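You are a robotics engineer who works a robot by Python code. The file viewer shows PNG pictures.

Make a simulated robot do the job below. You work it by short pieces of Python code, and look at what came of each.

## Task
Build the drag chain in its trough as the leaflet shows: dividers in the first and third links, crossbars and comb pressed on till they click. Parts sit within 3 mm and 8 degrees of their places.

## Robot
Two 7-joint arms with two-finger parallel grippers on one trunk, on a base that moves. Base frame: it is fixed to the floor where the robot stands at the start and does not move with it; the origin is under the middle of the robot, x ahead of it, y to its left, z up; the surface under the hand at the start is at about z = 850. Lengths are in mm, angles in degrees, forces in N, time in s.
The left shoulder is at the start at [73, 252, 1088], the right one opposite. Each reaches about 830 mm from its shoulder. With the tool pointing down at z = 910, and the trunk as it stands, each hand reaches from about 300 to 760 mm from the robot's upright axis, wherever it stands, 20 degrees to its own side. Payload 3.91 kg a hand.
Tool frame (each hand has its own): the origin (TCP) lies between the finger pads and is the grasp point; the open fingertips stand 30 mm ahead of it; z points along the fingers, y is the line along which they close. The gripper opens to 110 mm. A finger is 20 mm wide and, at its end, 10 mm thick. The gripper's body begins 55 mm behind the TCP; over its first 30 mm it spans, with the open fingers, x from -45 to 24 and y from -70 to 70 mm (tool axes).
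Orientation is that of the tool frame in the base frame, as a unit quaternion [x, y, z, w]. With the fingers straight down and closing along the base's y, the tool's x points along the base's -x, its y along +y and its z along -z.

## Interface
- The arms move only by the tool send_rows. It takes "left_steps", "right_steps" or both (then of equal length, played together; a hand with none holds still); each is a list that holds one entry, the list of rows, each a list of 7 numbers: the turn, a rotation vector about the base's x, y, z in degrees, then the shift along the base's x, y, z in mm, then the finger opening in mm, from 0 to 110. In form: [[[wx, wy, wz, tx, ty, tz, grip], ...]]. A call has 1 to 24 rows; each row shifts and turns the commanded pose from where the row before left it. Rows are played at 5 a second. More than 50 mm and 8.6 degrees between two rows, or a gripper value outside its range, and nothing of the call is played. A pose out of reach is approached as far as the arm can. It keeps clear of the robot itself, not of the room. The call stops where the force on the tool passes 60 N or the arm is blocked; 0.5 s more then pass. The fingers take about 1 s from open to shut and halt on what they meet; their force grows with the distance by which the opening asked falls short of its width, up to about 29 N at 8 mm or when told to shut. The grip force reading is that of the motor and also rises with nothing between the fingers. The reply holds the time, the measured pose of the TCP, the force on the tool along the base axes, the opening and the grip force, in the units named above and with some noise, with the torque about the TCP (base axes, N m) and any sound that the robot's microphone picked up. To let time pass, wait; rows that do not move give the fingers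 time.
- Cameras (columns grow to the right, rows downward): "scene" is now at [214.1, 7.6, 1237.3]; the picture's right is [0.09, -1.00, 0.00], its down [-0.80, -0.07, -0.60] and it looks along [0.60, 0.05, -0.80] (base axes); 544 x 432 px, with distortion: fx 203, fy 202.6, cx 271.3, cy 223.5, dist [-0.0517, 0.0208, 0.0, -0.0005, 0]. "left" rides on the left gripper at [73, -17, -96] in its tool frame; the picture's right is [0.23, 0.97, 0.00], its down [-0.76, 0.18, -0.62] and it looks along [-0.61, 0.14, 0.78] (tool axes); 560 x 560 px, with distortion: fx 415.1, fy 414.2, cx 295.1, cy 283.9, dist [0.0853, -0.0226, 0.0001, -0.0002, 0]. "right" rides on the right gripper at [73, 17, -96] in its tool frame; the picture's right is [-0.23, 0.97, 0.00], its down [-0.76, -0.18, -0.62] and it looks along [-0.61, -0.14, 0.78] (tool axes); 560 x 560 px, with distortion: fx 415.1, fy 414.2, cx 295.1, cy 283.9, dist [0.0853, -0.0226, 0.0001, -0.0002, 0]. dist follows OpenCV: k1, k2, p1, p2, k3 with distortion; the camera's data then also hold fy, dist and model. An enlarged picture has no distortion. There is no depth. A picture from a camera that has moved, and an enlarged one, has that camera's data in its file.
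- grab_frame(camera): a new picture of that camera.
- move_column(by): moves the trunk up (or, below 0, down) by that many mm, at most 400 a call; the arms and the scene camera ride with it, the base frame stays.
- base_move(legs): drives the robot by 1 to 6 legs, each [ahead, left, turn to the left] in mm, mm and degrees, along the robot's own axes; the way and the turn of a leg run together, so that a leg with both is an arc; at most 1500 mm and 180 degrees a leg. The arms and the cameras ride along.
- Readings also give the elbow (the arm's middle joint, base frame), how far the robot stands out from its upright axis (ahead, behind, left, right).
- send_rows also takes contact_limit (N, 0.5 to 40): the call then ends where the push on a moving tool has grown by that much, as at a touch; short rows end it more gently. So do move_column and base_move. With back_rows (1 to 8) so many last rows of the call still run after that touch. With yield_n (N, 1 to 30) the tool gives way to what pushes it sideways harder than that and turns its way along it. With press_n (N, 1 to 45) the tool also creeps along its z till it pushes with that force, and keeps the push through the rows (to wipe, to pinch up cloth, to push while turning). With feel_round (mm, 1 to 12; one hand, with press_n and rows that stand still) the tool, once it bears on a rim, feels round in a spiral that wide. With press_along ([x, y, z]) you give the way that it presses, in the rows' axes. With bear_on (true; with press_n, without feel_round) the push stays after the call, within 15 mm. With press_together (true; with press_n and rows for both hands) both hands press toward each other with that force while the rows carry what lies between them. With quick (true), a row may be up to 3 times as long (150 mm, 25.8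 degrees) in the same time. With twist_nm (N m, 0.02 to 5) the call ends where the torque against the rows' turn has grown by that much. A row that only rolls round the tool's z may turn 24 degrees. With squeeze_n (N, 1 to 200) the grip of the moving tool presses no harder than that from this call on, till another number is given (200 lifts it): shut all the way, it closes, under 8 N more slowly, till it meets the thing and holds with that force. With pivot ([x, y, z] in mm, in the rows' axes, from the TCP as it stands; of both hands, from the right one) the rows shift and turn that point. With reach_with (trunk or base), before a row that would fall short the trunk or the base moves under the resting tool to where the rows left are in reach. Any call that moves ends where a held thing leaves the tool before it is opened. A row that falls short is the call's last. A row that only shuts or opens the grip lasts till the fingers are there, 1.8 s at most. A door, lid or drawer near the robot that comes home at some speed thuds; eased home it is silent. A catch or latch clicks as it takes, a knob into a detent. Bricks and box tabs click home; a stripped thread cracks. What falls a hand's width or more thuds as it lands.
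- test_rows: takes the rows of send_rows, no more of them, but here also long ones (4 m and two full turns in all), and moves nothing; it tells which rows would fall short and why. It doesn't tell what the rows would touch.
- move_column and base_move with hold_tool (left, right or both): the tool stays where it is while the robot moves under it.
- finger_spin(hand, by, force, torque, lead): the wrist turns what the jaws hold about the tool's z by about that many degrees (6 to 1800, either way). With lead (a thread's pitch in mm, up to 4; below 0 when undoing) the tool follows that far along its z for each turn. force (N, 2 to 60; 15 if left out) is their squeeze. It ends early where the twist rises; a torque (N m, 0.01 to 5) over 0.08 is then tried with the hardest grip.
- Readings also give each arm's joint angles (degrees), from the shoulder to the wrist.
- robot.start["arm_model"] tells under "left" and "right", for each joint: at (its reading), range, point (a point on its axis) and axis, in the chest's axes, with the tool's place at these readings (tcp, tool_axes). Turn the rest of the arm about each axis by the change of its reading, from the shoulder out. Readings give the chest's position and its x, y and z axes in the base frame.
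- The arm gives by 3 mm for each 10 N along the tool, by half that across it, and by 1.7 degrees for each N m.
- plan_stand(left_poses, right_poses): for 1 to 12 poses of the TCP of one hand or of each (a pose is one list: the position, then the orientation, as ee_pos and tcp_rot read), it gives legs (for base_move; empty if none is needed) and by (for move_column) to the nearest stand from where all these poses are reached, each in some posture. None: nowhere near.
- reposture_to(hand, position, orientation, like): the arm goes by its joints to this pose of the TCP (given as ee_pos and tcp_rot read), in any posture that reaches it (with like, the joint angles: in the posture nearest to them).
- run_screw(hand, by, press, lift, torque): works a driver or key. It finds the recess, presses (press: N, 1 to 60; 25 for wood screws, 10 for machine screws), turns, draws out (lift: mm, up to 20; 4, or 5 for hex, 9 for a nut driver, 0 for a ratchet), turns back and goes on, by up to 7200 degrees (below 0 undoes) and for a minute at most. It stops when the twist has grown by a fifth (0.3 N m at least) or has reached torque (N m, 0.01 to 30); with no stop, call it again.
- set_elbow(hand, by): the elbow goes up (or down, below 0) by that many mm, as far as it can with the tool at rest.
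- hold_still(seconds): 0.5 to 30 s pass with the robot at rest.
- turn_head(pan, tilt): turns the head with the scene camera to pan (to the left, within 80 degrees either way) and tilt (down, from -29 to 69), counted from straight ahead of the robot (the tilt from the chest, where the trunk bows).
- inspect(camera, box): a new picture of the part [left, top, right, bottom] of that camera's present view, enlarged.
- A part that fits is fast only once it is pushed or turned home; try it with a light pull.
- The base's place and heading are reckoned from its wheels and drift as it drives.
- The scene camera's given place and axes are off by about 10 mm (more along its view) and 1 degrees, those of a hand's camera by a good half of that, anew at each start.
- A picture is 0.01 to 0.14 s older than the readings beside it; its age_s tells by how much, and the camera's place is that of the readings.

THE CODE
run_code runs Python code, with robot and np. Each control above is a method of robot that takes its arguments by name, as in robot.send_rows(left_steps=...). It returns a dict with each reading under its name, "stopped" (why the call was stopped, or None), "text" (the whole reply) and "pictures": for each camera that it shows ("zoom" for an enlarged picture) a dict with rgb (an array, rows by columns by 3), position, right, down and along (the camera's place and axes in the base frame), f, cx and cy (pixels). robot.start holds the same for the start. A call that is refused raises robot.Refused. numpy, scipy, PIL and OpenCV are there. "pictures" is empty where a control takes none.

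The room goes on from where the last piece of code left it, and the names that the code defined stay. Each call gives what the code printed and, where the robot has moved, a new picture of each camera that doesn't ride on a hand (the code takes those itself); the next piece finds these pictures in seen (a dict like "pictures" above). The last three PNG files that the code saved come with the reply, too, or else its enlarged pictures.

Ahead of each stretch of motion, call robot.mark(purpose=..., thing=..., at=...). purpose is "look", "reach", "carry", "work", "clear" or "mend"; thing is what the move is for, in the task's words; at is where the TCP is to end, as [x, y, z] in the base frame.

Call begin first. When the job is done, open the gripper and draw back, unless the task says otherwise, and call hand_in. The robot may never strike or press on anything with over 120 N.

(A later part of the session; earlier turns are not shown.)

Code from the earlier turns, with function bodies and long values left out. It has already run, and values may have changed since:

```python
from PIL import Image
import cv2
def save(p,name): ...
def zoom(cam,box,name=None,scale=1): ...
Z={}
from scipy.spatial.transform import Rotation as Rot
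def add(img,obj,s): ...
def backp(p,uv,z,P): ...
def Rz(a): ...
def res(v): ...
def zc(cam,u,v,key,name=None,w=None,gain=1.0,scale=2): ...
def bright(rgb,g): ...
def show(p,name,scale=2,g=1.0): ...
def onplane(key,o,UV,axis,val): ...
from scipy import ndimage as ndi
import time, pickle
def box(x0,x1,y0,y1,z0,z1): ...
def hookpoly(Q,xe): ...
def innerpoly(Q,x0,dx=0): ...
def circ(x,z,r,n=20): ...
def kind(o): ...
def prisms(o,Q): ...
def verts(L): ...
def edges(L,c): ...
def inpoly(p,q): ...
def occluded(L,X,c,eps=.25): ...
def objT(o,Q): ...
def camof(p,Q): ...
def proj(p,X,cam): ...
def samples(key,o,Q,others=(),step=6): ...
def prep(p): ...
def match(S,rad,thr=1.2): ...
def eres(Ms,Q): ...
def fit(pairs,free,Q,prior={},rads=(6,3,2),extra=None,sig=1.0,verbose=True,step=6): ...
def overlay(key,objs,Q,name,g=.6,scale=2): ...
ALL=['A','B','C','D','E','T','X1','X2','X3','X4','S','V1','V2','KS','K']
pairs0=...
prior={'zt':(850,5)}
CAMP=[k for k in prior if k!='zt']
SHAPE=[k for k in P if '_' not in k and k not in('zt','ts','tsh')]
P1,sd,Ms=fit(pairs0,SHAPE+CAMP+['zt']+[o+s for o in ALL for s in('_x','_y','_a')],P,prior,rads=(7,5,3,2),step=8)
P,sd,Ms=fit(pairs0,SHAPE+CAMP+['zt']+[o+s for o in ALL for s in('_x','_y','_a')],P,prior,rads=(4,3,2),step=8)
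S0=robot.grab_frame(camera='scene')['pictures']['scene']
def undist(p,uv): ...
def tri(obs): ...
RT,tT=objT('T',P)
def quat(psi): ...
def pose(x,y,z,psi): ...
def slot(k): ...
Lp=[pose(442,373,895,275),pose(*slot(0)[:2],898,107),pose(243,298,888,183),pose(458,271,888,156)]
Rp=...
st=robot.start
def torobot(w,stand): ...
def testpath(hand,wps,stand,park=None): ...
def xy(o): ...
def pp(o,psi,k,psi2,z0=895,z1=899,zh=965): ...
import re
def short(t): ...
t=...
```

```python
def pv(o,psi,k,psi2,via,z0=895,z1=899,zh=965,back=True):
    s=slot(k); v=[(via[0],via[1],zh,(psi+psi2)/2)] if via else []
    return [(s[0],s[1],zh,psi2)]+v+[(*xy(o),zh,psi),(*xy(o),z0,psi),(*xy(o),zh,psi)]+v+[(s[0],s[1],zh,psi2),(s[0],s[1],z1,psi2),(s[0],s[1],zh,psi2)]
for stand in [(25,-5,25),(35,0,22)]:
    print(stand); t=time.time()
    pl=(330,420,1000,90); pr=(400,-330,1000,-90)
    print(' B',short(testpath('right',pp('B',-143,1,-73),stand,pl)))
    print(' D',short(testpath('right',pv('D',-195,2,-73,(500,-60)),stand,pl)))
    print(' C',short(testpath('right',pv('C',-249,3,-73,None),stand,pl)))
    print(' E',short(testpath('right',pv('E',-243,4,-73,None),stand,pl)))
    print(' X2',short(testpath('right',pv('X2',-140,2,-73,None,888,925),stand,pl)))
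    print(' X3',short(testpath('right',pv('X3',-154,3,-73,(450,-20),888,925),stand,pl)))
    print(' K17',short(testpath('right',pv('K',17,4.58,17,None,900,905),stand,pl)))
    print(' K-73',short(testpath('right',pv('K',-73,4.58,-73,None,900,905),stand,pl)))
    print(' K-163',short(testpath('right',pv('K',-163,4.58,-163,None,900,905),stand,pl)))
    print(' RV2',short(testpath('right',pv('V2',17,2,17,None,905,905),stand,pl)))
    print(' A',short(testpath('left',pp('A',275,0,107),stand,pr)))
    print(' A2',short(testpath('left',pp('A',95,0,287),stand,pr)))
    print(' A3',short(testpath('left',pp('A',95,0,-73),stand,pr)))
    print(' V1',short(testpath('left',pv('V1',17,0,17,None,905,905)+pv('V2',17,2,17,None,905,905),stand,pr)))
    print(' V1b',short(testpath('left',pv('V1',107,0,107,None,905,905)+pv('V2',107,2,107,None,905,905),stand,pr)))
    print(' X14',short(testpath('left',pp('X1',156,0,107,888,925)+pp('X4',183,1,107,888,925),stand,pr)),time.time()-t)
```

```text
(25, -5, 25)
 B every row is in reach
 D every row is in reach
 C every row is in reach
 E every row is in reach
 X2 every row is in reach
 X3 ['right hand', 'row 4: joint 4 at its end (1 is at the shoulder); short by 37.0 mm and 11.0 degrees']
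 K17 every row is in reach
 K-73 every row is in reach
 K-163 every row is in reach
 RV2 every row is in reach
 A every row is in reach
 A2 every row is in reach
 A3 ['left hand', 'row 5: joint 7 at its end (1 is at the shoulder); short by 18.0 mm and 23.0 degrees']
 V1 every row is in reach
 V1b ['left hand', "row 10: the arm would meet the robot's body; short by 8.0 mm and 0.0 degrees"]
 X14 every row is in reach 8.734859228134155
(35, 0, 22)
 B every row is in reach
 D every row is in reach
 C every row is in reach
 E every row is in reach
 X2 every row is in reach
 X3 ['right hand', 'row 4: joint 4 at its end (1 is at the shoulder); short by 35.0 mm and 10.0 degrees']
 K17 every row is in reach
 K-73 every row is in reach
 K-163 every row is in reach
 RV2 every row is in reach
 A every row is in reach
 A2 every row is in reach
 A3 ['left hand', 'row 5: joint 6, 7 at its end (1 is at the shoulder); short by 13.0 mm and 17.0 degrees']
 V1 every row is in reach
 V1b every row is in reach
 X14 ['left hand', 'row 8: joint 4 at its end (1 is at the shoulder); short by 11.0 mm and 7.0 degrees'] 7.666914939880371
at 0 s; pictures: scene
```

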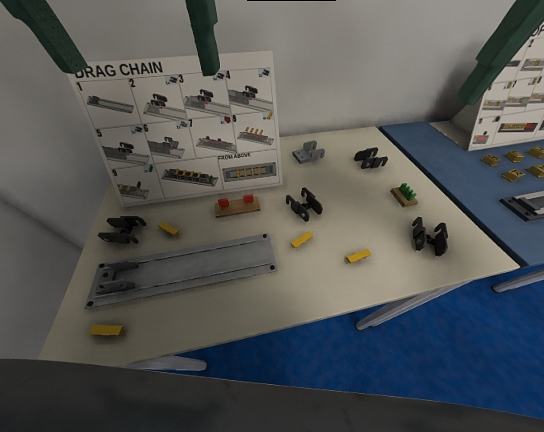

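```python
for stand in [(10,-5,24),(12,0,22),(0,0,25),(0,0,27)]:
    print(stand); t=time.time()
    print(' B',short(testpath('right',pp('B',-143,1,-73),stand,pl)))
    print(' D',short(testpath('right',pv('D',-195,2,-73,(500,-60)),stand,pl)))
    print(' C',short(testpath('right',pv('C',-249,3,-73,None),stand,pl)))
    print(' E',short(testpath('right',pv('E',-243,4,-73,None),stand,pl)))
    print(' X3',short(testpath('right',pv('X3',-154,3,-73,(450,-20),888,925),stand,pl)))
    print(' K17',short(testpath('right',pv('K',17,4.58,17,None,900,905),stand,pl)))
    print(' A',short(testpath('left',pp('A',275,0,107),stand,pr)))
    print(' A2',short(testpath('left',pp('A',95,0,287),stand,pr)))
    print(' V1',short(testpath('left',pv('V1',17,0,17,None,905,905)+pv('V2',17,2,17,None,905,905),stand,pr)))
    print(' X14',short(testpath('left',pp('X1',156,0,107,888,925)+pp('X4',183,1,107,888,925),stand,pr)),time.time()-t)
```

```text
(10, -5, 24)
 B every row is in reach
 D every row is in reach
 C every row is in reach
 E every row is in reach
 X3 ['right hand', 'row 5: joint 4 at its end (1 is at the shoulder); short by 68.0 mm and 0.0 degrees']
 K17 every row is in reach
 A every row is in reach
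 A2 every row is in reach
 V1 ['left hand', "row 10: the arm would meet the robot's body; short by 6.0 mm and 0.0 degrees"]
 X14 every row is in reach 5.033561706542969
(12, 0, 22)
 B every row is in reach
 D every row is in reach
 C every row is in reach
 E every row is in reach
 X3 ['right hand', 'row 5: joint 4 at its end (1 is at the shoulder); short by 29.0 mm and 0.0 degrees']
 K17 every row is in reach
 A every row is in reach
 A2 every row is in reach
 V1 every row is in reach
 X14 every row is in reach 3.8628861904144287
(0, 0, 25)
 B every row is in reach
 D every row is in reach
 C every row is in reach
 E every row is in reach
 X3 ['right hand', 'row 5: joint 4 at its end (1 is at the shoulder); short by 39.0 mm and 0.0 degrees']
 K17 every row is in reach
 A every row is in reach
 A2 every row is in reach
 V1 ['left hand', "row 10: the arm would meet the robot's body; short by 24.0 mm and 0.0 degrees"]
 X14 every row is in reach 5.265287637710571
(0, 0, 27)
 B every row is in reach
 D every row is in reach
 C every row is in reach
 E every row is in reach
 X3 ['right hand', 'row 4: joint 4 at its end (1 is at the shoulder); short by 5.0 mm and 1.0 degrees']
 K17 every row is in reach
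 A every row is in reach
 A2 every row is in reach
 V1 ['left hand', "row 10: the arm would meet the robot's body; short by 40.0 mm and 0.0 degrees"]
 X14 every row is in reach 4.414683103561401
at 0 s; pictures: scene
```

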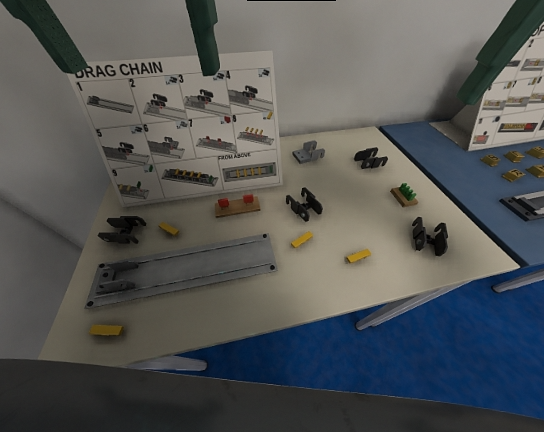

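```python
for stand in [(0,0,23),(0,0,22),(0,0,21),(0,0,19),(0,0,17)]:
    print(stand); t=time.time()
    print(' E',short(testpath('right',pv('E',-243,4,-73,None),stand,pl)))
    print(' X3',short(testpath('right',pv('X3',-154,3,-73,(450,-20),888,925),stand,pl)))
    print(' V1',short(testpath('left',pv('V1',17,0,17,None,905,905)+pv('V2',17,2,17,None,905,905),stand,pr)))
    print(' RV2',short(testpath('right',pv('V2',17,2,17,None,905,905),stand,pl)))
    print(' X14',short(testpath('left',pp('X1',156,0,107,888,925)+pp('X4',183,1,107,888,925),stand,pr)),time.time()-t)
```

```text
(0, 0, 23)
 E every row is in reach
 X3 every row is in reach
 V1 ['left hand', "row 10: the arm would meet the robot's body; short by 9.0 mm and 0.0 degrees"]
 RV2 every row is in reach
 X14 every row is in reach 2.5601348876953125
(0, 0, 22)
 E every row is in reach
 X3 every row is in reach
 V1 every row is in reach
 RV2 every row is in reach
 X14 every row is in reach 2.137967586517334
(0, 0, 21)
 E every row is in reach
 X3 every row is in reach
 V1 every row is in reach
 RV2 every row is in reach
 X14 every row is in reach 2.029994249343872
(0, 0, 19)
 E ['right hand', 'row 3: the arm is stretched; short by 7.0 mm and 3.0 degrees']
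 X3 every row is in reach
 V1 every row is in reach
 RV2 every row is in reach
 X14 every row is in reach 2.967555046081543
(0, 0, 17)
 E ['right hand', 'row 3: the arm is stretched; short by 18.0 mm and 7.0 degrees']
 X3 every row is in reach
 V1 every row is in reach
 RV2 every row is in reach
 X14 ['left hand', 'row 9: joint 4 at its end (1 is at the shoulder); short by 58.0 mm and 0.0 degrees'] 3.7444612979888916
at 0 s; pictures: scene
```

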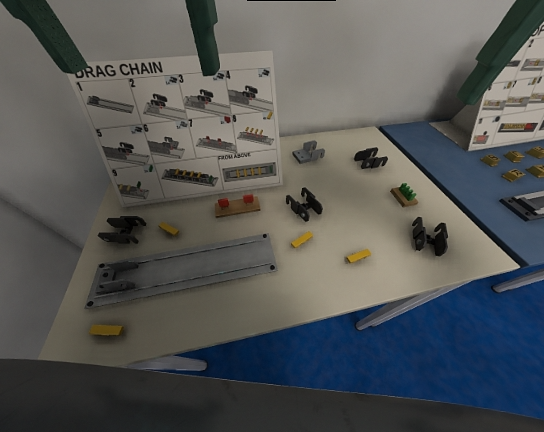

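```python
for uv in [(2,206),(40,226),(78,246)]:
    q=backp(S0,undist(S0,[uv])[0],0,P)-camof(S0,P)[0]; print(np.degrees(np.arctan2(q[1],q[0])))
p=zoom('scene',[0,150,280,400]); show(p,'a.png',2,.6)
p=zoom('scene',[280,200,544,420]); show(p,'b.png',2,.6)
```

```text
68.52190168913602
68.18937687988229
67.49320260180929
at 0 s; pictures: a.png, b.png
```

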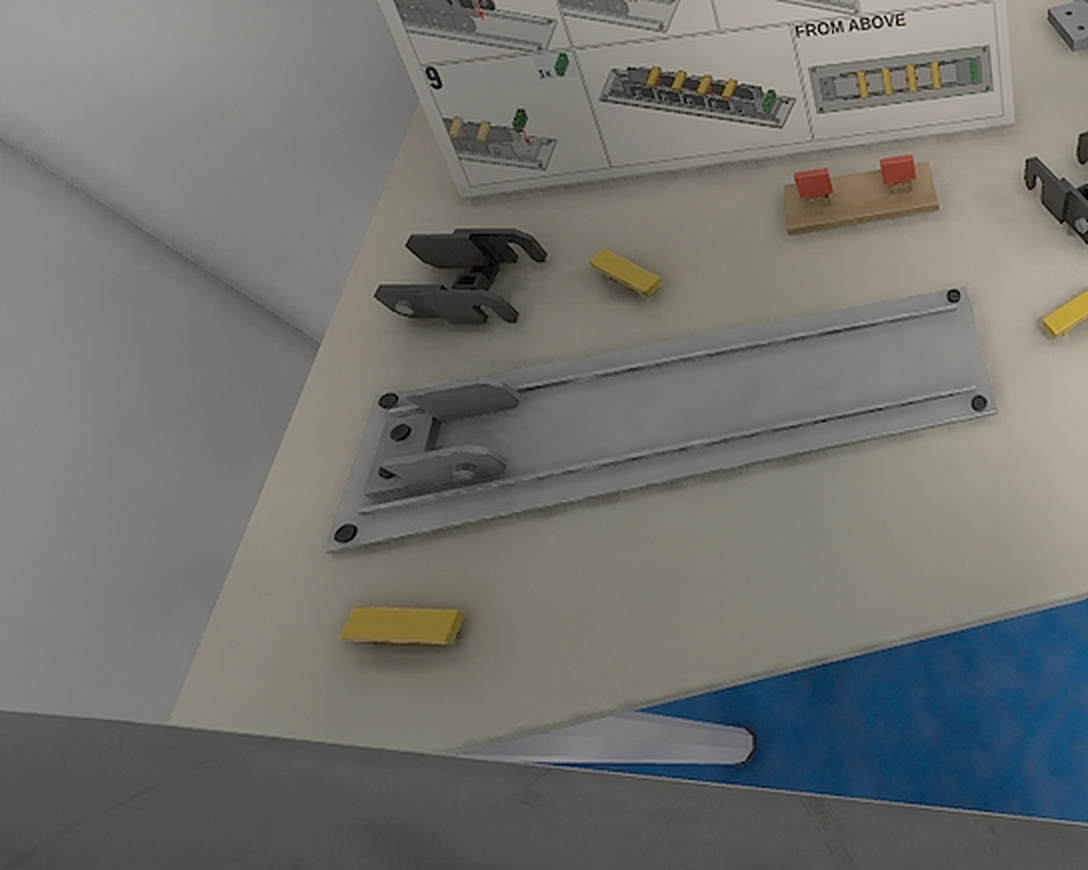

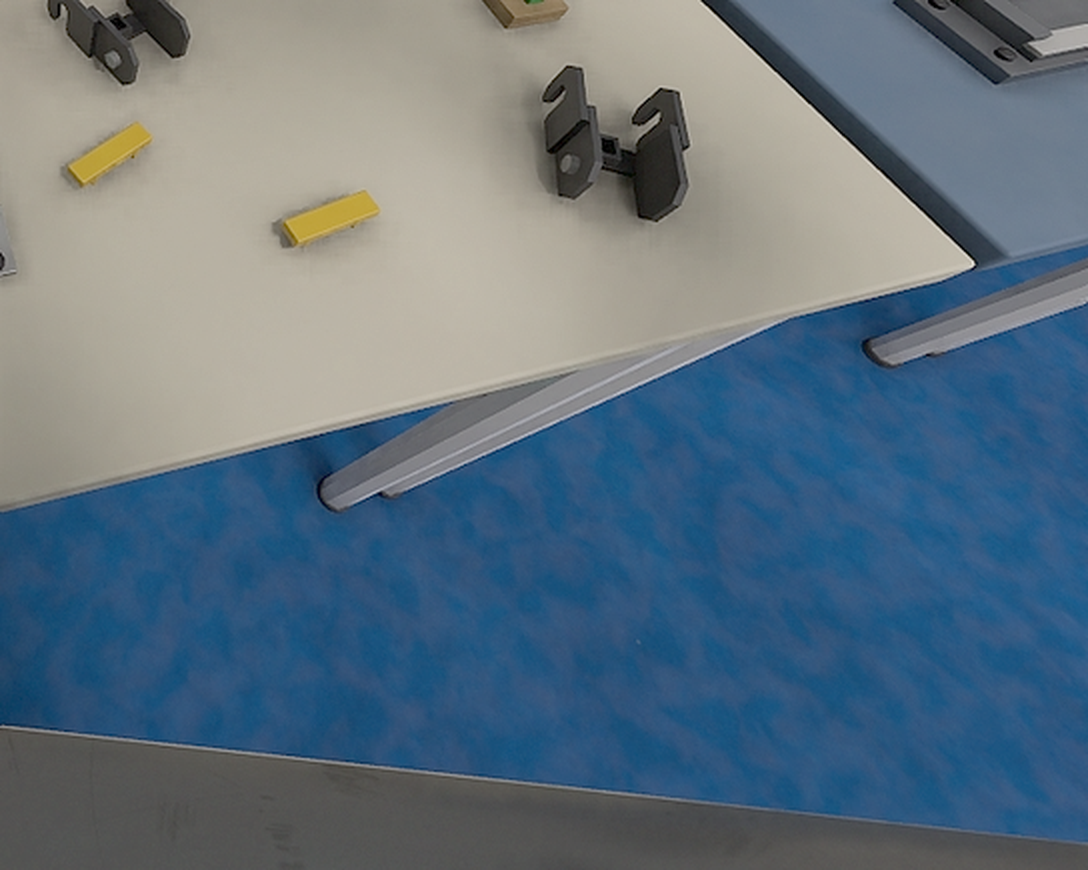

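```python
robot.mark(purpose='reach',thing='first link',at=[442,373,895])
r=robot.base_move(legs=[[0,0,22]]); print(r['text']); LAST=r
```

```text
t: 1.4
left_ee_pos: [328.2, 281.5, 1207.0]
left_tcp_rot: [-0.196, 0.981, -0.001, 0.0]
left_wrist_force: [-0.5, -0.1, -0.3]
left_ft_torque: [0.0, 0.0, -0.05]
left_opening: 110.0
left_grip_force: 0.1
left_joint angles: [151.8, 29.8, -74.7, 95.9, -56.8, 115.1, -102.5]
left_elbow: [151.5, 490.2, 1252.0]
right_ee_pos: [496.9, -38.4, 1180.4]
right_tcp_rot: [-0.196, 0.981, 0.0, 0.001]
right_wrist_force: [0.0, -0.1, 0.9]
right_ft_torque: [-0.02, 0.01, -0.01]
right_opening: 109.8
right_grip_force: 0.1
right_joint angles: [151.2, 43.0, -80.9, 97.7, -61.4, 115.2, -116.9]
right_elbow: [453.5, -309.0, 1228.5]
trunk travel left (down, up): [-352.0, 162.0]
robot x, y, heading: [1.3, 0.3, 22.5]
stands out: [494.0, 306.0, 465.0, 528.0]
chest position: [51.0, 19.7, 1097.9]
chest axes: [[0.7945, 0.3309, -0.5092], [-0.3847, 0.923, -0.0005], [0.4699, 0.1963, 0.8606]]
head pan, tilt: [5.2, 53.0]
at 1 s; pictures: scene
```

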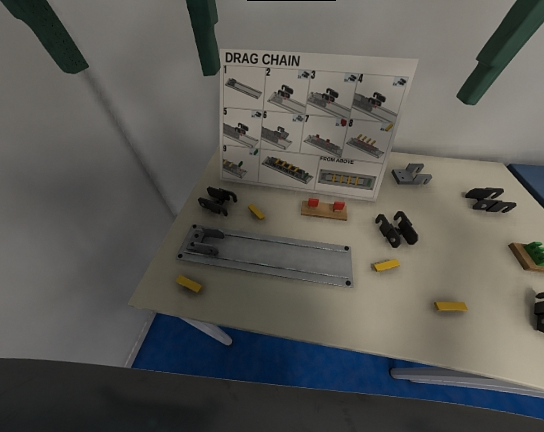

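```python
PAIRS=dict(pairs0); VIEWS={}
for k,p in Z.items(): p['view']='v0'+p['cam']
def addview(v,cam,r=None):
    VIEWS[v]=dict(cam=cam,read=r)
    for i in range(3):
        for s,sg in (('_t%d',.3),('_r%d',.06)):
            P.setdefault(v+s%i,0.); prior[v+s%i]=(0,sg)
for c in ['scene','left','right']: addview('v0'+c,c,st)
P.update(b0_x=0.,b0_y=0.,b0_a=0.); prior.update(b0_x=(0,3),b0_y=(0,3),b0_a=(0,1))
def fullproj(p,X,Q):
    C,Rc=camof(p,Q); x=(np.atleast_2d(X)-C)@Rc; n=x[:,:2]/x[:,2:]; r2=(n**2).sum(1,keepdims=True); d=p['dist']
    n=n*(1+d[0]*np.minimum(r2,2.5)+d[1]*np.minimum(r2,2.5)**2); return n*[p['f'],p['fy']]+[p['cx'],p['cy']]
NV=[0]
def look(cam,targets,objs,full=None):
    """targets: object names or (point, radius)"""
    NV[0]+=1; v='v%d%s'%(NV[0],cam); F=robot.grab_frame(camera=cam)['pictures'][cam]; F['cam']=cam; addview(v,cam,LAST); VIEWS[v]['full']=F
    if full: show(F,full,2,.7)
    Hh,W=F['rgb'].shape[:2]; out={}
    for n,tg in enumerate(targets):
        if isinstance(tg,str):
            if tg=='all': uv=np.array([[0,0],[W,Hh]])
            else: R,t=objT(tg,P); uv=fullproj(F,verts(prisms(tg,P))@R.T+t,P)
        else:
            uv=fullproj(F,np.array(tg[0])+tg[1]*np.r_[np.eye(3),-np.eye(3)],P)
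        lo=np.clip(uv.min(0)-12,0,[W,Hh]); hi=np.clip(uv.max(0)+12,0,[W,Hh])
        if (hi-lo).min()<25: continue
        w=min(max(hi[0]-lo[0],(hi[1]-lo[1])*W/Hh,W/6+1),W); c=(lo+hi)/2; key='%s_%d'%(v,n)
        p=zc(cam,c[0],c[1],key,w=w); p['view']=v
        out[key]=[o for o in objs if samples(key,o,P,(),12) is not None]
    return v,out
def Tp(x,y=0,z=0):
    R,t=objT('T',P); return t+R@[x,y,z]
def vp(v): return [v+s%i for s in('_t%d','_r%d') for i in range(3)]
def op(o): return [o+s for s in('_x','_y','_a','_z','_rx','_ry') if o+s in P]
def pr(Q,ks,sd=None): print(' '.join('%s=%.2f'%(k,Q[k])+('(%.2f)'%sd[k] if sd and k in sd else '') for k in ks))
v1,a1=look('scene',['A','B','C','E','X1','X2','X3','X4','S','KS',(Tp(-25),50),(Tp(250),50)],ALL)
v2,a2=look('left',['A','X1','S',(Tp(-10,20,15),45)],ALL,'a.png')
v3,a3=look('right',['B','C','E','S','KS','X2'],ALL,'b.png')
print(a1,a2,a3)
for v in (v2,v3):
    F=VIEWS[v]['full'];h=F['cam'];R=Rot.from_quat(LAST[h+'_tcp_rot']).as_matrix(); print(R.T@(F['position']-LAST[h+'_ee_pos']),R.T@F['along'],LAST[h+'_tcp_rot'])
k=list(a1)[1]; overlay(k,a1[k],P,'c.png')
```

```text
{'v1scene_0': ['A', 'T', 'X1'], 'v1scene_1': ['B', 'X2'], 'v1scene_2': ['C'], 'v1scene_3': ['E'], 'v1scene_4': ['A', 'T', 'X1'], 'v1scene_5': ['B', 'T', 'X2'], 'v1scene_6': ['X3'], 'v1scene_7': ['T', 'X4'], 'v1scene_8': ['T', 'S', 'V1', 'V2'], 'v1scene_9': ['KS', 'K'], 'v1scene_10': ['A', 'T', 'X1', 'X4'], 'v1scene_11': ['T', 'X2']} {'v2left_0': ['A', 'T'], 'v2left_1': ['A', 'T', 'X1'], 'v2left_2': ['S', 'V1', 'V2'], 'v2left_3': ['T']} {'v3right_0': ['B'], 'v3right_1': ['C'], 'v3right_2': ['E'], 'v3right_3': ['S', 'V1', 'V2'], 'v3right_4': ['KS', 'K'], 'v3right_5': ['B', 'X2']}
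[ 73.29993525 -18.76498204 -96.93469421] [-0.60741989  0.1431164   0.78128306] [-0.196, 0.981, -0.001, 0.0]
[ 73.07921437  18.32571459 -96.7506414 ] [-0.60529813 -0.14167088  0.78334373] [-0.196, 0.981, 0.0, 0.001]
at 1 s; pictures: a.png, b.png, c.png
```

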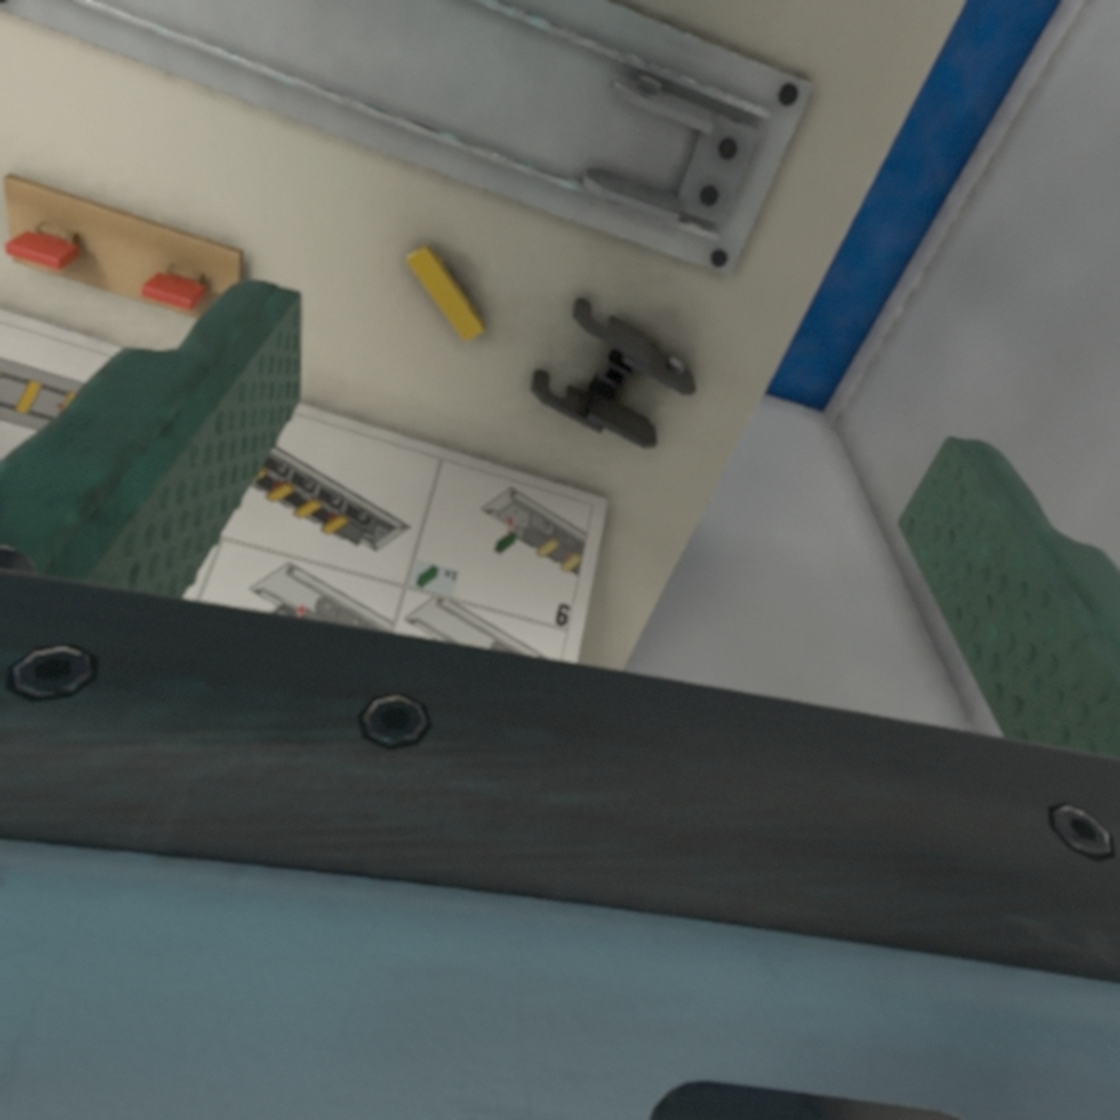

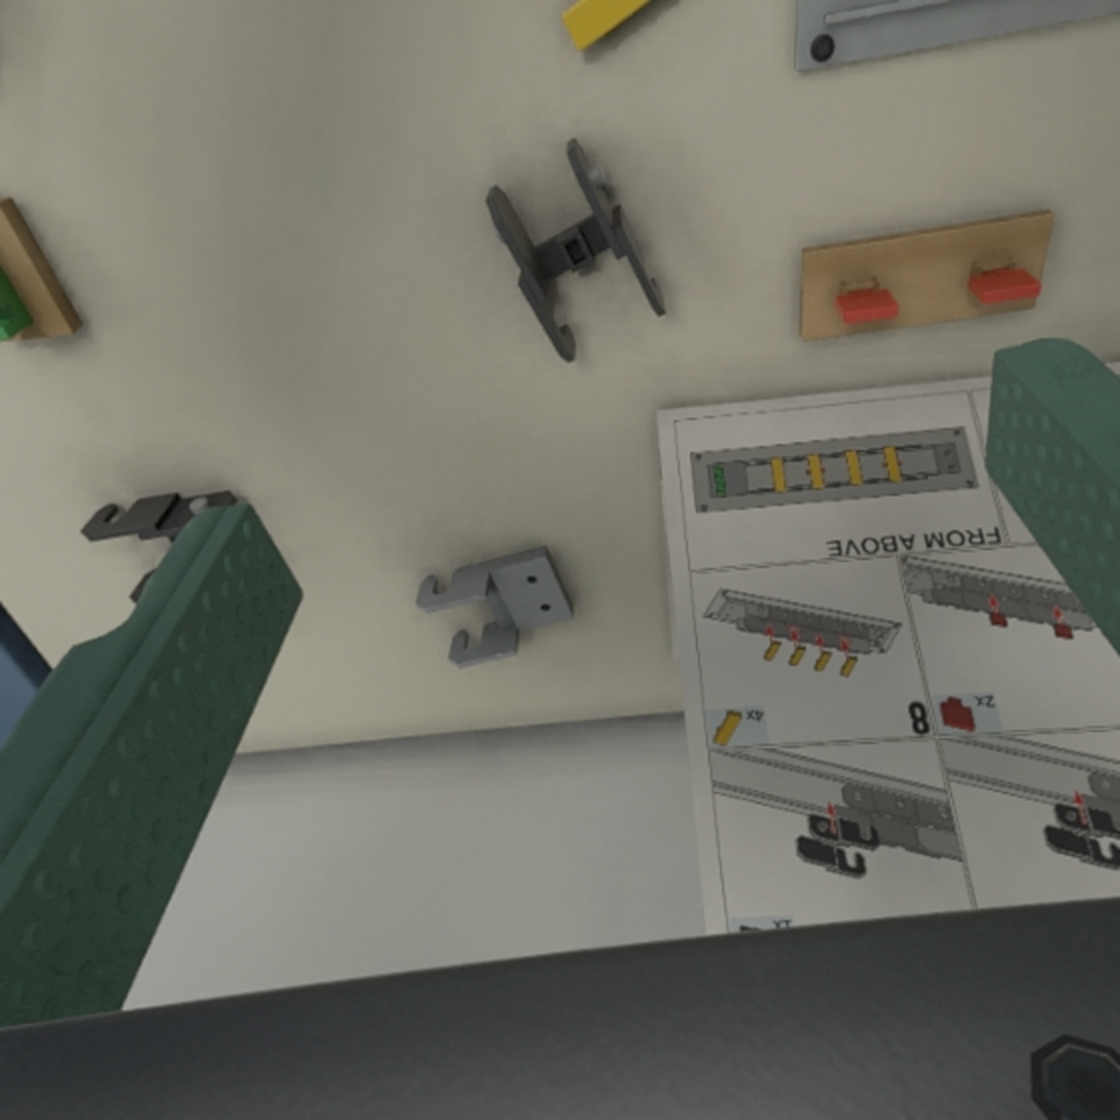

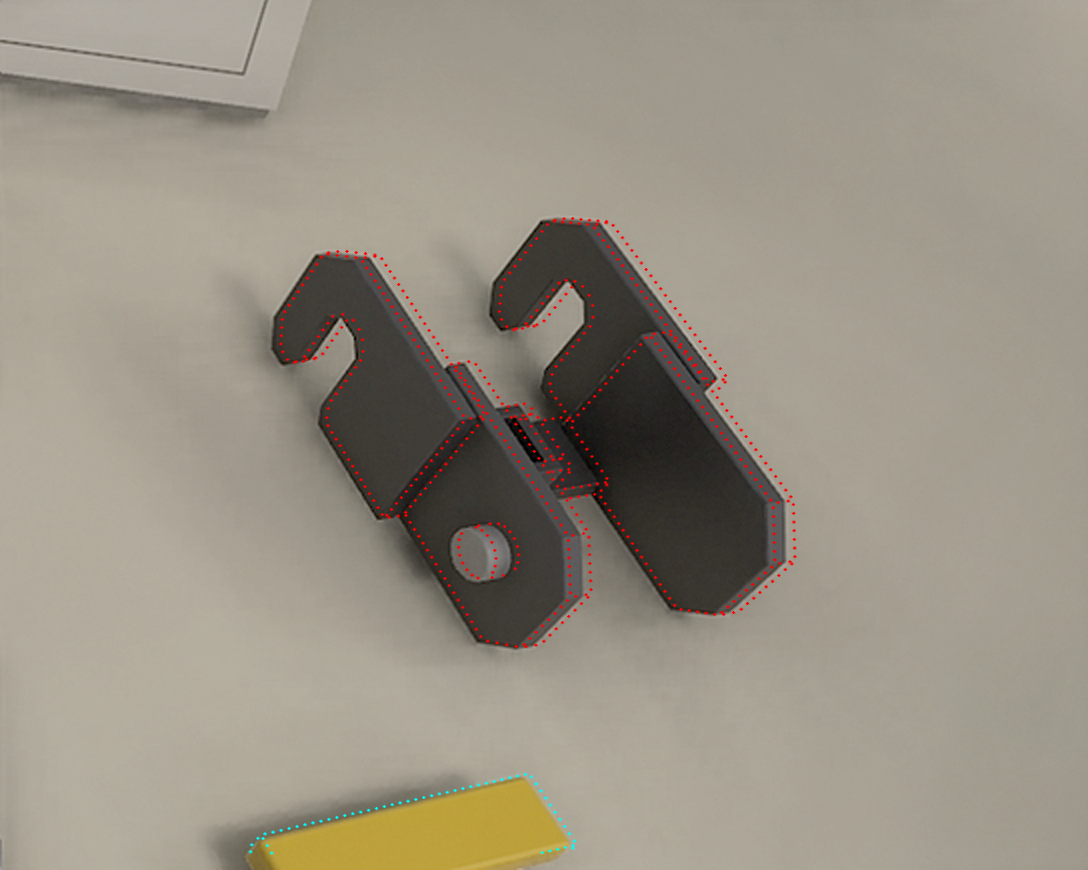

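```python
def prefit(v,a,rads=(14,8,4)):
    global P
    pri={k:(0,3 if '_t' in k else .5) for k in vp(v)}
    P,sd,_=fit(a,vp(v),P,pri,rads=rads,step=10); pr(P,vp(v))
for v,a in ((v1,a1),(v2,a2),(v3,a3)): prefit(v,a); PAIRS.update(a)
for v in VIEWS:
    for k in vp(v): prior[k]=(0,.4 if '_t' in k else .07)
t=time.time()
free=SHAPE+CAMP+['zt','b0_x','b0_y','b0_a']+[k for o in ALL for k in op(o)]+[k for v in VIEWS for k in vp(v)]
P,sd,Ms=fit(PAIRS,free,P,prior,rads=(4,2,2),step=10)
print(time.time()-t); pr(P,SHAPE); pr(P,CAMP+['zt','b0_x','b0_y','b0_a'],sd); pr(P,[k for o in ALL for k in op(o)])
for v in VIEWS: pr(P,vp(v))
print(VIEWS[v2]['full']['position'],VIEWS[v3]['full']['position'],VIEWS[v1]['full']['position'])
p=zc('right',418,235,'leaf','a.png',w=150,gain=.7)
p=zc('right',425,235,'leaf2','b.png',w=94,gain=.6)
p=zc('right',420,350,'leaf3','c.png',w=150,gain=.6)
```

```text
n 3083 of 3436 med|e| 0.29 rms 0.87
v1scene_t0=-0.14 v1scene_t1=-1.83 v1scene_t2=1.76 v1scene_r0=0.03 v1scene_r1=0.27 v1scene_r2=0.38
n 607 of 1339 med|e| 1.27 rms 1.66
v2left_t0=-2.73 v2left_t1=2.82 v2left_t2=-2.96 v2left_r0=0.29 v2left_r1=0.26 v2left_r2=-0.13
n 1408 of 1699 med|e| 0.31 rms 1.0
v3right_t0=-0.31 v3right_t1=0.31 v3right_t2=2.32 v3right_r0=-0.02 v3right_r1=-0.39 v3right_r2=0.36
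n 11879 of 14157 med|e| 0.26 rms 0.55
12.481334686279297
xo=6.17 xi=6.20 yo1=22.71 yo2=26.73 yi1=18.19 yi2=22.19 H=33.90 c=7.88 xt=33.44 xh=41.18 xq=33.10 xp=41.25 xpin=25.21 ypin=26.68 zp=17.16 sx=8.01 sy=5.94 sh=11.90 t0=75.26 t1=292.18 tw=46.25 fb=31.47 tt=3.68 xe=6.07 xb=43.32 hb=11.86 xhole=29.25 yh=12.10 bw=7.00 bl=26.26 bh=13.00 sl=55.44 sw=22.11 sz=7.22 dl=11.85 dw=2.80 dh=37.11 db=16.48 kw=20.00 kl=30.19 kz=11.52 cw=5.71 cl=21.97 ch=33.38 xs=25.24 slot=5.68 hc=5.79 hcx=4.17 xqb=35.12 cb=7.86 rp=5.00 wx=8.05 wz=4.15 six=5.44 siy=3.49 ew=8.51 rh=3.40 r0=60.42 r1=282.13 rz=4.86 ry1=28.16 ry2=30.85 fb2=58.06 fbz=7.95 bz=7.44 lw=6.05 ly1=13.68 ly2=17.79 ctw=5.71 cz=22.09
scene_t0=-2.43(2.17) scene_r0=-0.16(0.05) scene_t1=1.21(2.31) scene_r1=0.05(0.16) scene_t2=-1.71(2.53) scene_r2=0.64(0.21) left_t0=0.43(2.15) left_r0=-0.16(0.06) left_t1=7.16(2.44) left_r1=-0.13(0.17) left_t2=-7.05(2.54) left_r2=-0.46(0.20) right_t0=-2.31(2.00) right_r0=0.27(0.05) right_t1=-5.43(2.29) right_r1=-0.16(0.16) right_t2=9.94(2.44) right_r2=-0.13(0.20) zt=850.92(2.80) b0_x=-0.66(1.08) b0_y=-1.09(1.03) b0_a=0.24(0.05)
A_x=440.51 A_y=373.62 A_a=95.18 B_x=552.51 B_y=-39.71 B_a=-142.57 C_x=758.92 C_y=-242.87 C_a=111.13 D_x=481.29 D_y=-317.38 D_a=164.93 E_x=777.93 E_y=-56.72 E_a=117.31 T_x=337.97 T_y=306.33 T_a=-72.71 X1_x=456.79 X1_y=271.18 X1_a=-23.51 X2_x=453.21 X2_y=-34.65 X2_a=40.53 X3_x=422.21 X3_y=-152.83 X3_a=25.78 X4_x=241.49 X4_y=296.82 X4_a=3.38 S_x=541.89 S_y=126.95 S_a=-72.67 V1_x=532.71 V1_y=155.70 V1_a=-72.69 V2_x=550.72 V2_y=98.00 V2_a=-72.34 KS_x=613.16 KS_y=-305.55 KS_a=-72.72 K_x=613.27 K_y=-305.48 K_a=-72.61
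v0scene_t0=0.06 v0scene_t1=0.33 v0scene_t2=-0.39 v0scene_r0=-0.01 v0scene_r1=-0.07 v0scene_r2=-0.09
v0left_t0=-0.34 v0left_t1=0.39 v0left_t2=0.89 v0left_r0=-0.07 v0left_r1=-0.03 v0left_r2=0.17
v0right_t0=0.12 v0right_t1=0.03 v0right_t2=-0.80 v0right_r0=0.01 v0right_r1=0.11 v0right_r2=-0.10
v1scene_t0=-0.07 v1scene_t1=-0.33 v1scene_t2=0.39 v1scene_r0=0.01 v1scene_r1=0.07 v1scene_r2=0.10
v2left_t0=0.34 v2left_t1=-0.36 v2left_t2=-0.92 v2left_r0=0.06 v2left_r1=0.03 v2left_r2=-0.18
v3right_t0=-0.13 v3right_t1=-0.05 v3right_t2=0.85 v3right_r0=-0.00 v3right_r1=-0.11 v3right_r2=0.09
[ 267.7  236.2 1304. ] [ 422.2  -49.6 1277. ] [ 194.5   90.  1237.3]
at 1 s; pictures: a.png, b.png, c.png
```

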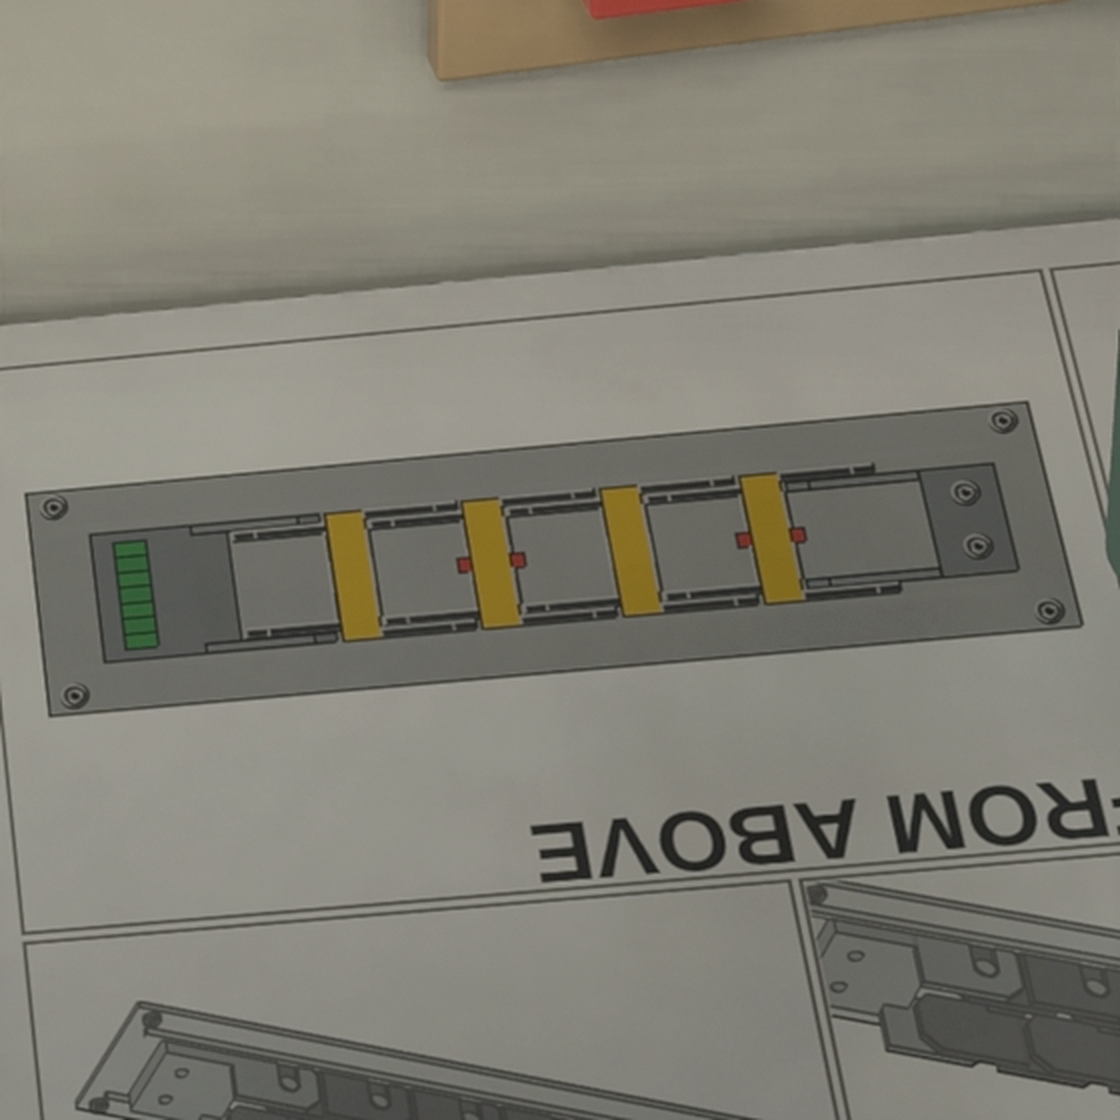

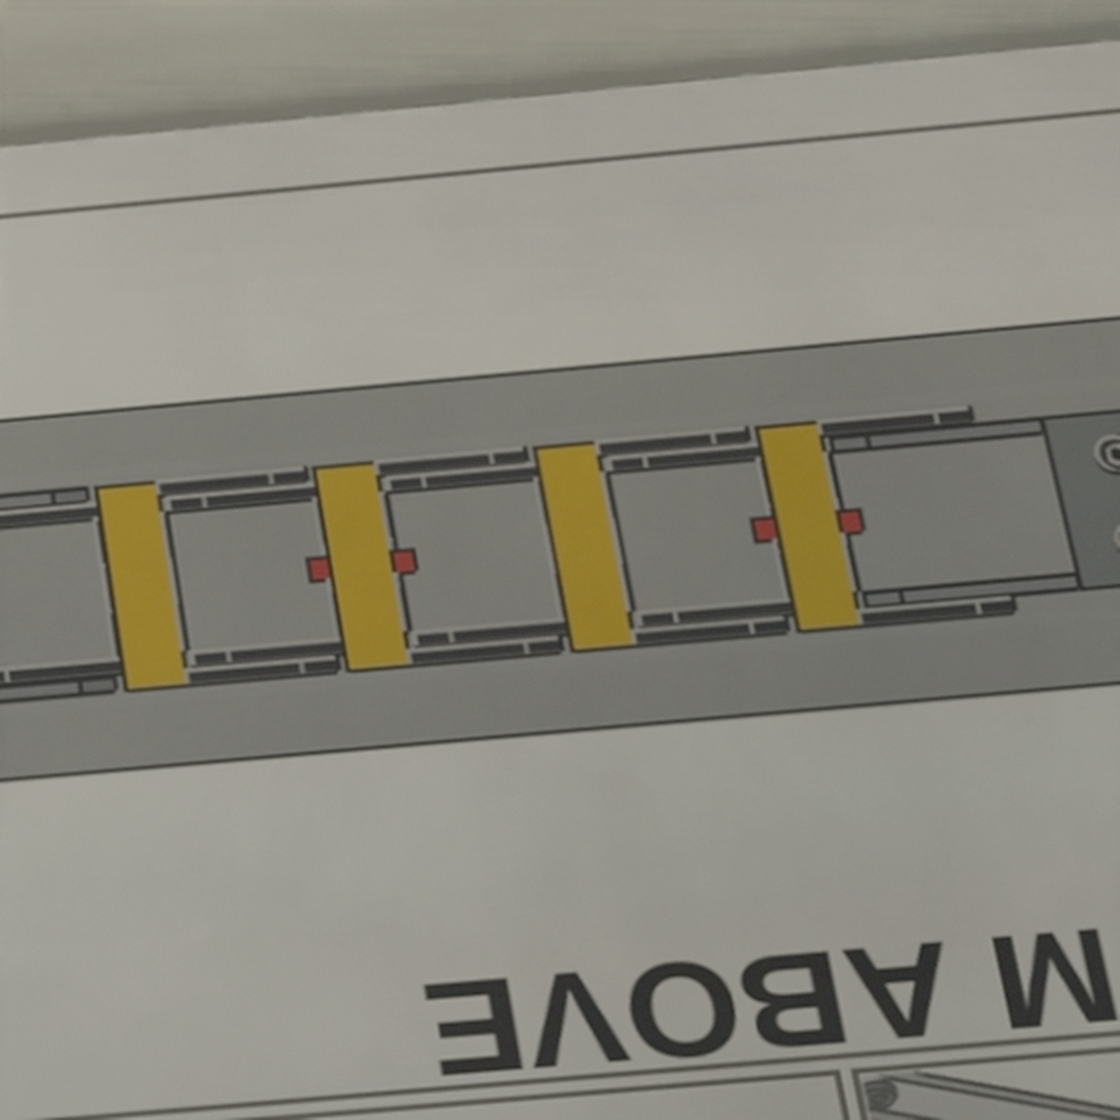

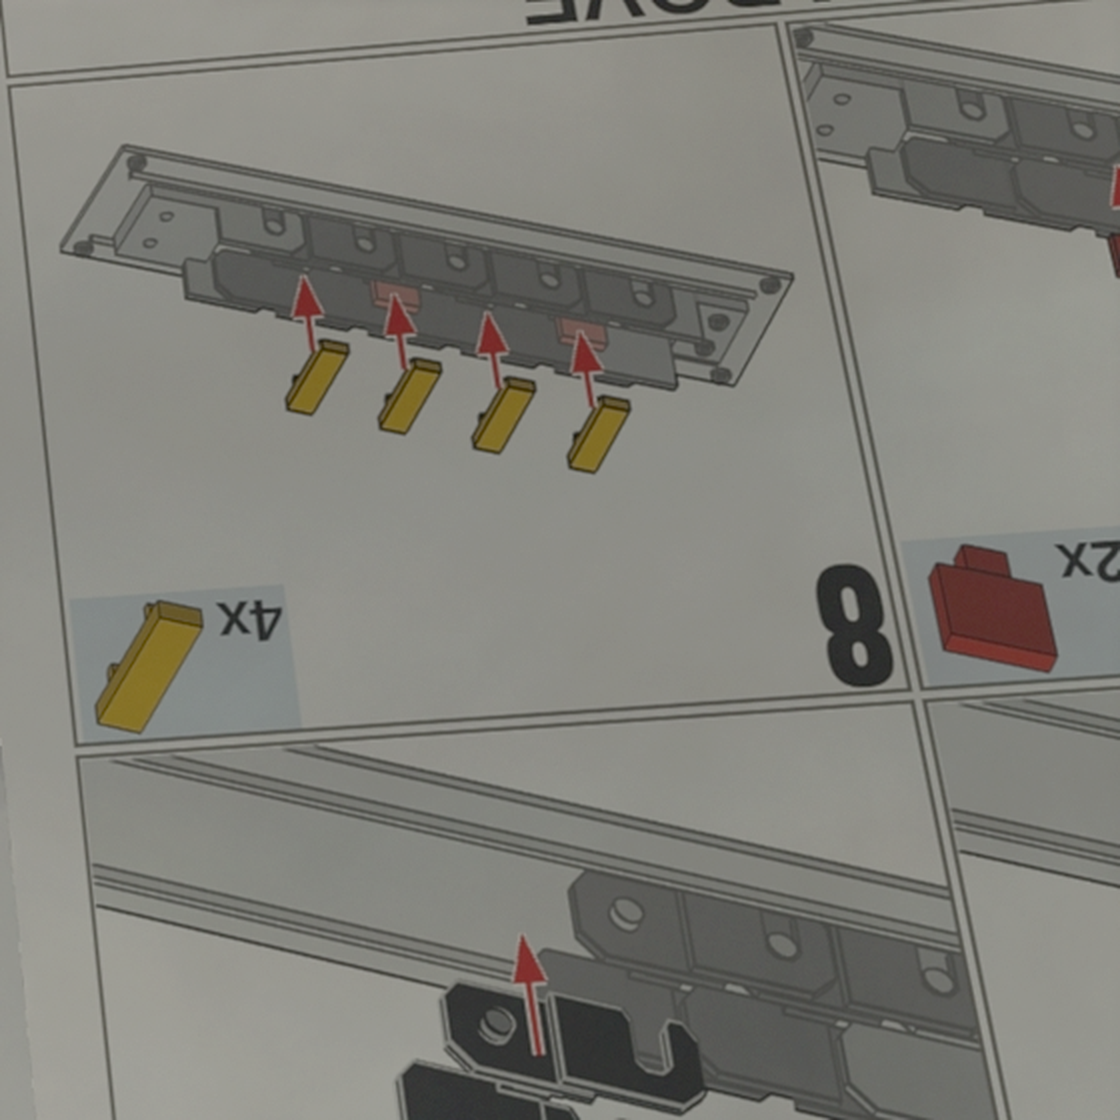

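```python
def yawof(q):
    R=Rot.from_quat(q).as_matrix(); return np.degrees(np.arctan2(-R[0,1],R[1,1]))
def tiltof(q):
    R=Rot.from_quat(q).as_matrix(); return np.degrees([R[1,2],-R[0,2]])
CMD={h:np.r_[LAST[h+'_ee_pos'],22.56,110.] for h in('left','right')}
LOG=[]
def wrap(a): return (a+180)%360-180
def dense(W,rad):
    W=np.array(W,float); sc=np.array([1,1,1,3,0]); pts=[W[0]]
    def line(a,b): return list(a+(b-a)*np.linspace(0,1,40)[1:,None])
    for i in range(1,len(W)-1):
        a,b,c=W[i-1:i+2]; la=np.linalg.norm((b-a)*sc)+1e-9; lc=np.linalg.norm((c-b)*sc)+1e-9
        p=b+(a-b)*min(.45,rad/la); q=b+(c-b)*min(.45,rad/lc); pts+=line(pts[-1],p)
        t=np.linspace(0,1,20)[1:,None]; pts+=list((1-t)**2*p+2*t*(1-t)*b+t*t*q)
    return np.array(pts+line(pts[-1],W[-1]))
def plan(v=38,rad=60,n=None,**hands):
    D={};T={}
    for h,w in hands.items():
        d=dense([CMD[h]]+list(w),rad); dd=np.diff(d,axis=0)
        dt=np.maximum(np.linalg.norm(dd[:,:3]*[1,1,1.4],axis=1)/v,np.abs(dd[:,3])/8.4)+1e-6; D[h]=d; T[h]=np.r_[0,np.cumsum(dt)]
    tot=max(t[-1] for t in T.values()); N=max(n or 0,int(np.ceil(tot+1.2)),2)
    w=np.ones(N); w[0]=.5; w[-1]=.3 if N>2 else .5; s=np.r_[0,np.cumsum(w)]/w.sum()
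    return {h:np.stack([np.interp(s*T[h][-1],T[h],D[h][:,i]) for i in range(5)],1) for h in D}
def torows(a):
    d=np.diff(a,axis=0); return [[0.,0.,float(x[3]),float(x[0]),float(x[1]),float(x[2]),float(np.clip(g,0,110))] for x,g in zip(d,a[1:,4])]
def report(r,hs):
    for h in hs:
        print(h,'pos',r[h+'_ee_pos'],'err',(np.array(r[h+'_ee_pos'])-CMD[h][:3]).round(1),'yawerr',round(wrap(yawof(r[h+'_tcp_rot'])-CMD[h][3]),2),'tilt',tiltof(r[h+'_tcp_rot']).round(2),'F',r[h+'_wrist_force'],'T',r[h+'_ft_torque'],'open',r[h+'_opening'],'gf',r[h+'_grip_force'],'J',np.round(r[h+'_joint angles']))
    known=('t:','left_','right_','trunk t','robot x','stands','chest','head')
    print('t',r['t'],'stopped',r['stopped'],'chest',r['chest position'],[l for l in r['text'].split('\n') if not l.startswith(known)])
def play(pl,i0=0,i1=None,test=True,quiet=False,**kw):
    global LAST
    N=len(next(iter(pl.values())))-1; i1=N if i1 is None else i1
    nch=int(np.ceil((i1-i0)/24)); cuts=np.linspace(i0,i1,nch+1).round().astype(int)
    for a,b in zip(cuts[:-1],cuts[1:]):
        args={h+'_steps':[torows(p[a:b+1])] for h,p in pl.items()}
        if test:
            t=robot.test_rows(**args)['text']
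            if 'every row' not in t: raise RuntimeError(t)
        r=robot.send_rows(**args,**kw); LAST=r
        for h,p in pl.items(): CMD[h]=p[b].copy(); LOG.append((h,CMD[h].copy(),r))
        if not quiet or r['stopped']: report(r,pl)
        if r['stopped']: break
    return r
def Op(o,x=0,y=0,z=0):
    R,t=objT(o,P); return t+R@[x,y,z]
for v in VIEWS:
    for k in vp(v): prior[k]=(0,.7 if '_t' in k else .15)
def addview(v,cam,r=None):
    VIEWS[v]=dict(cam=cam,read=r,cmd=CMD[cam].copy() if cam in CMD else None)
    for k in vp(v): P.setdefault(k,0.); prior[k]=(0,.7 if '_t' in k else .15)
gA=Op('A',-7,0,42); gB=Op('B',-7,0,42)
pl=plan(left=[np.r_[gA+[0,0,60],P['A_a'],78]],right=[np.r_[gB+[0,0,60],P['B_a'],78]])
print(len(pl['left']))
robot.mark(purpose='reach',thing='first link (left hand) and second link (right hand)',at=[float(x) for x in gA])
r=play(pl); print(r['text'])
```

```text
22
left pos [441.4, 366.7, 953.7] err [0.3 0.1 0.8] yawerr -0.08 tilt [-0.01  0.16] F [0.3, -0.7, -0.4] T [0.0, 0.01, 0.01] open 79.8 gf 0.1 J [ 134.   34. -100.   92.  -79.   88.  -50.]
right pos [557.2, -36.8, 953.2] err [-0.9 -1.3  0.3] yawerr 0.02 tilt [-0.07  0.22] F [0.0, 0.3, -0.9] T [0.0, 0.03, -0.01] open 80.0 gf 0.0 J [ 143.   48. -110.  106.  -76.   84.   40.]
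t 6.1 stopped None chest [51.3, 19.2, 1097.4] ["left joints allow a turn about the tool's z of: [120.0, -240.0]", "right joints allow a turn about the tool's z of: [130.0, -210.0]"]
t: 6.1
left_ee_pos: [441.4, 366.7, 953.7]
left_tcp_rot: [0.738, -0.675, -0.001, 0.001]
left_wrist_force: [0.3, -0.7, -0.4]
left_ft_torque: [0.0, 0.01, 0.01]
left_opening: 79.8
left_grip_force: 0.1
left_joint angles: [134.1, 33.6, -99.5, 92.4, -78.8, 87.7, -49.9]
left_elbow: [174.0, 514.6, 1149.8]
right_ee_pos: [557.2, -36.8, 953.2]
right_tcp_rot: [0.947, 0.321, -0.002, 0.0]
right_wrist_force: [0.0, 0.3, -0.9]
right_ft_torque: [0.0, 0.03, -0.01]
right_opening: 80.0
right_grip_force: 0.0
right_joint angles: [143.1, 48.4, -109.8, 106.4, -76.4, 83.5, 39.8]
right_elbow: [465.7, -328.6, 1170.5]
left joints allow a turn about the tool's z of: [120.0, -240.0]
right joints allow a turn about the tool's z of: [130.0, -210.0]
trunk travel left (down, up): [-352.0, 162.0]
robot x, y, heading: [1.3, 0.3, 22.5]
stands out: [609.0, 306.0, 483.0, 557.0]
chest position: [51.3, 19.2, 1097.4]
chest axes: [[0.7941, 0.331, -0.5098], [-0.3847, 0.923, 0.0001], [0.4706, 0.196, 0.8603]]
head pan, tilt: [5.2, 53.0]
at 6 s; pictures: scene
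```

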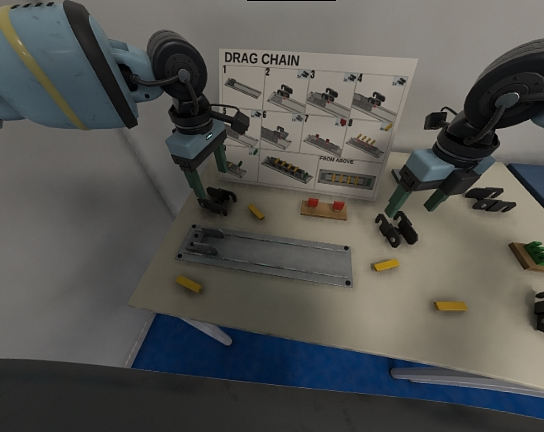

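```python
v4,a4=look('left',['A','all'],['A','T'],None)
v5,a5=look('right',['B','all'],['B','X2','X3'],None)
print(a4,a5)
for v,a in ((v4,a4),(v5,a5)):
    k=list(a)[1]; prefit(v,{k:a[k][:1]},(16,10,6)); prefit(v,a,(6,4))
k=list(a4)[1]; overlay(k,a4[k],P,'a.png'); k=list(a5)[1]; overlay(k,a5[k],P,'b.png')
zc('scene',420,190,'tmp','c.png',w=110,gain=.6);
```

```text
{'v4left_0': ['A'], 'v4left_1': ['A', 'T']} {'v5right_0': ['B'], 'v5right_1': ['B', 'X2', 'X3']}
n 102 of 203 med|e| 0.73 rms 1.52
v4left_t0=-3.40 v4left_t1=3.76 v4left_t2=-2.66 v4left_r0=-0.53 v4left_r1=-0.07 v4left_r2=0.86
n 359 of 968 med|e| 0.98 rms 1.65
v4left_t0=-1.57 v4left_t1=7.82 v4left_t2=-0.88 v4left_r0=0.62 v4left_r1=-0.58 v4left_r2=0.41
n 166 of 237 med|e| 0.4 rms 1.48
v5right_t0=-0.69 v5right_t1=0.79 v5right_t2=3.79 v5right_r0=-0.22 v5right_r1=-0.22 v5right_r2=-0.06
n 694 of 818 med|e| 0.45 rms 1.11
v5right_t0=-1.05 v5right_t1=1.31 v5right_t2=3.67 v5right_r0=-0.07 v5right_r1=-0.15 v5right_r2=0.03
at 6 s; pictures: a.png, b.png, c.png
```

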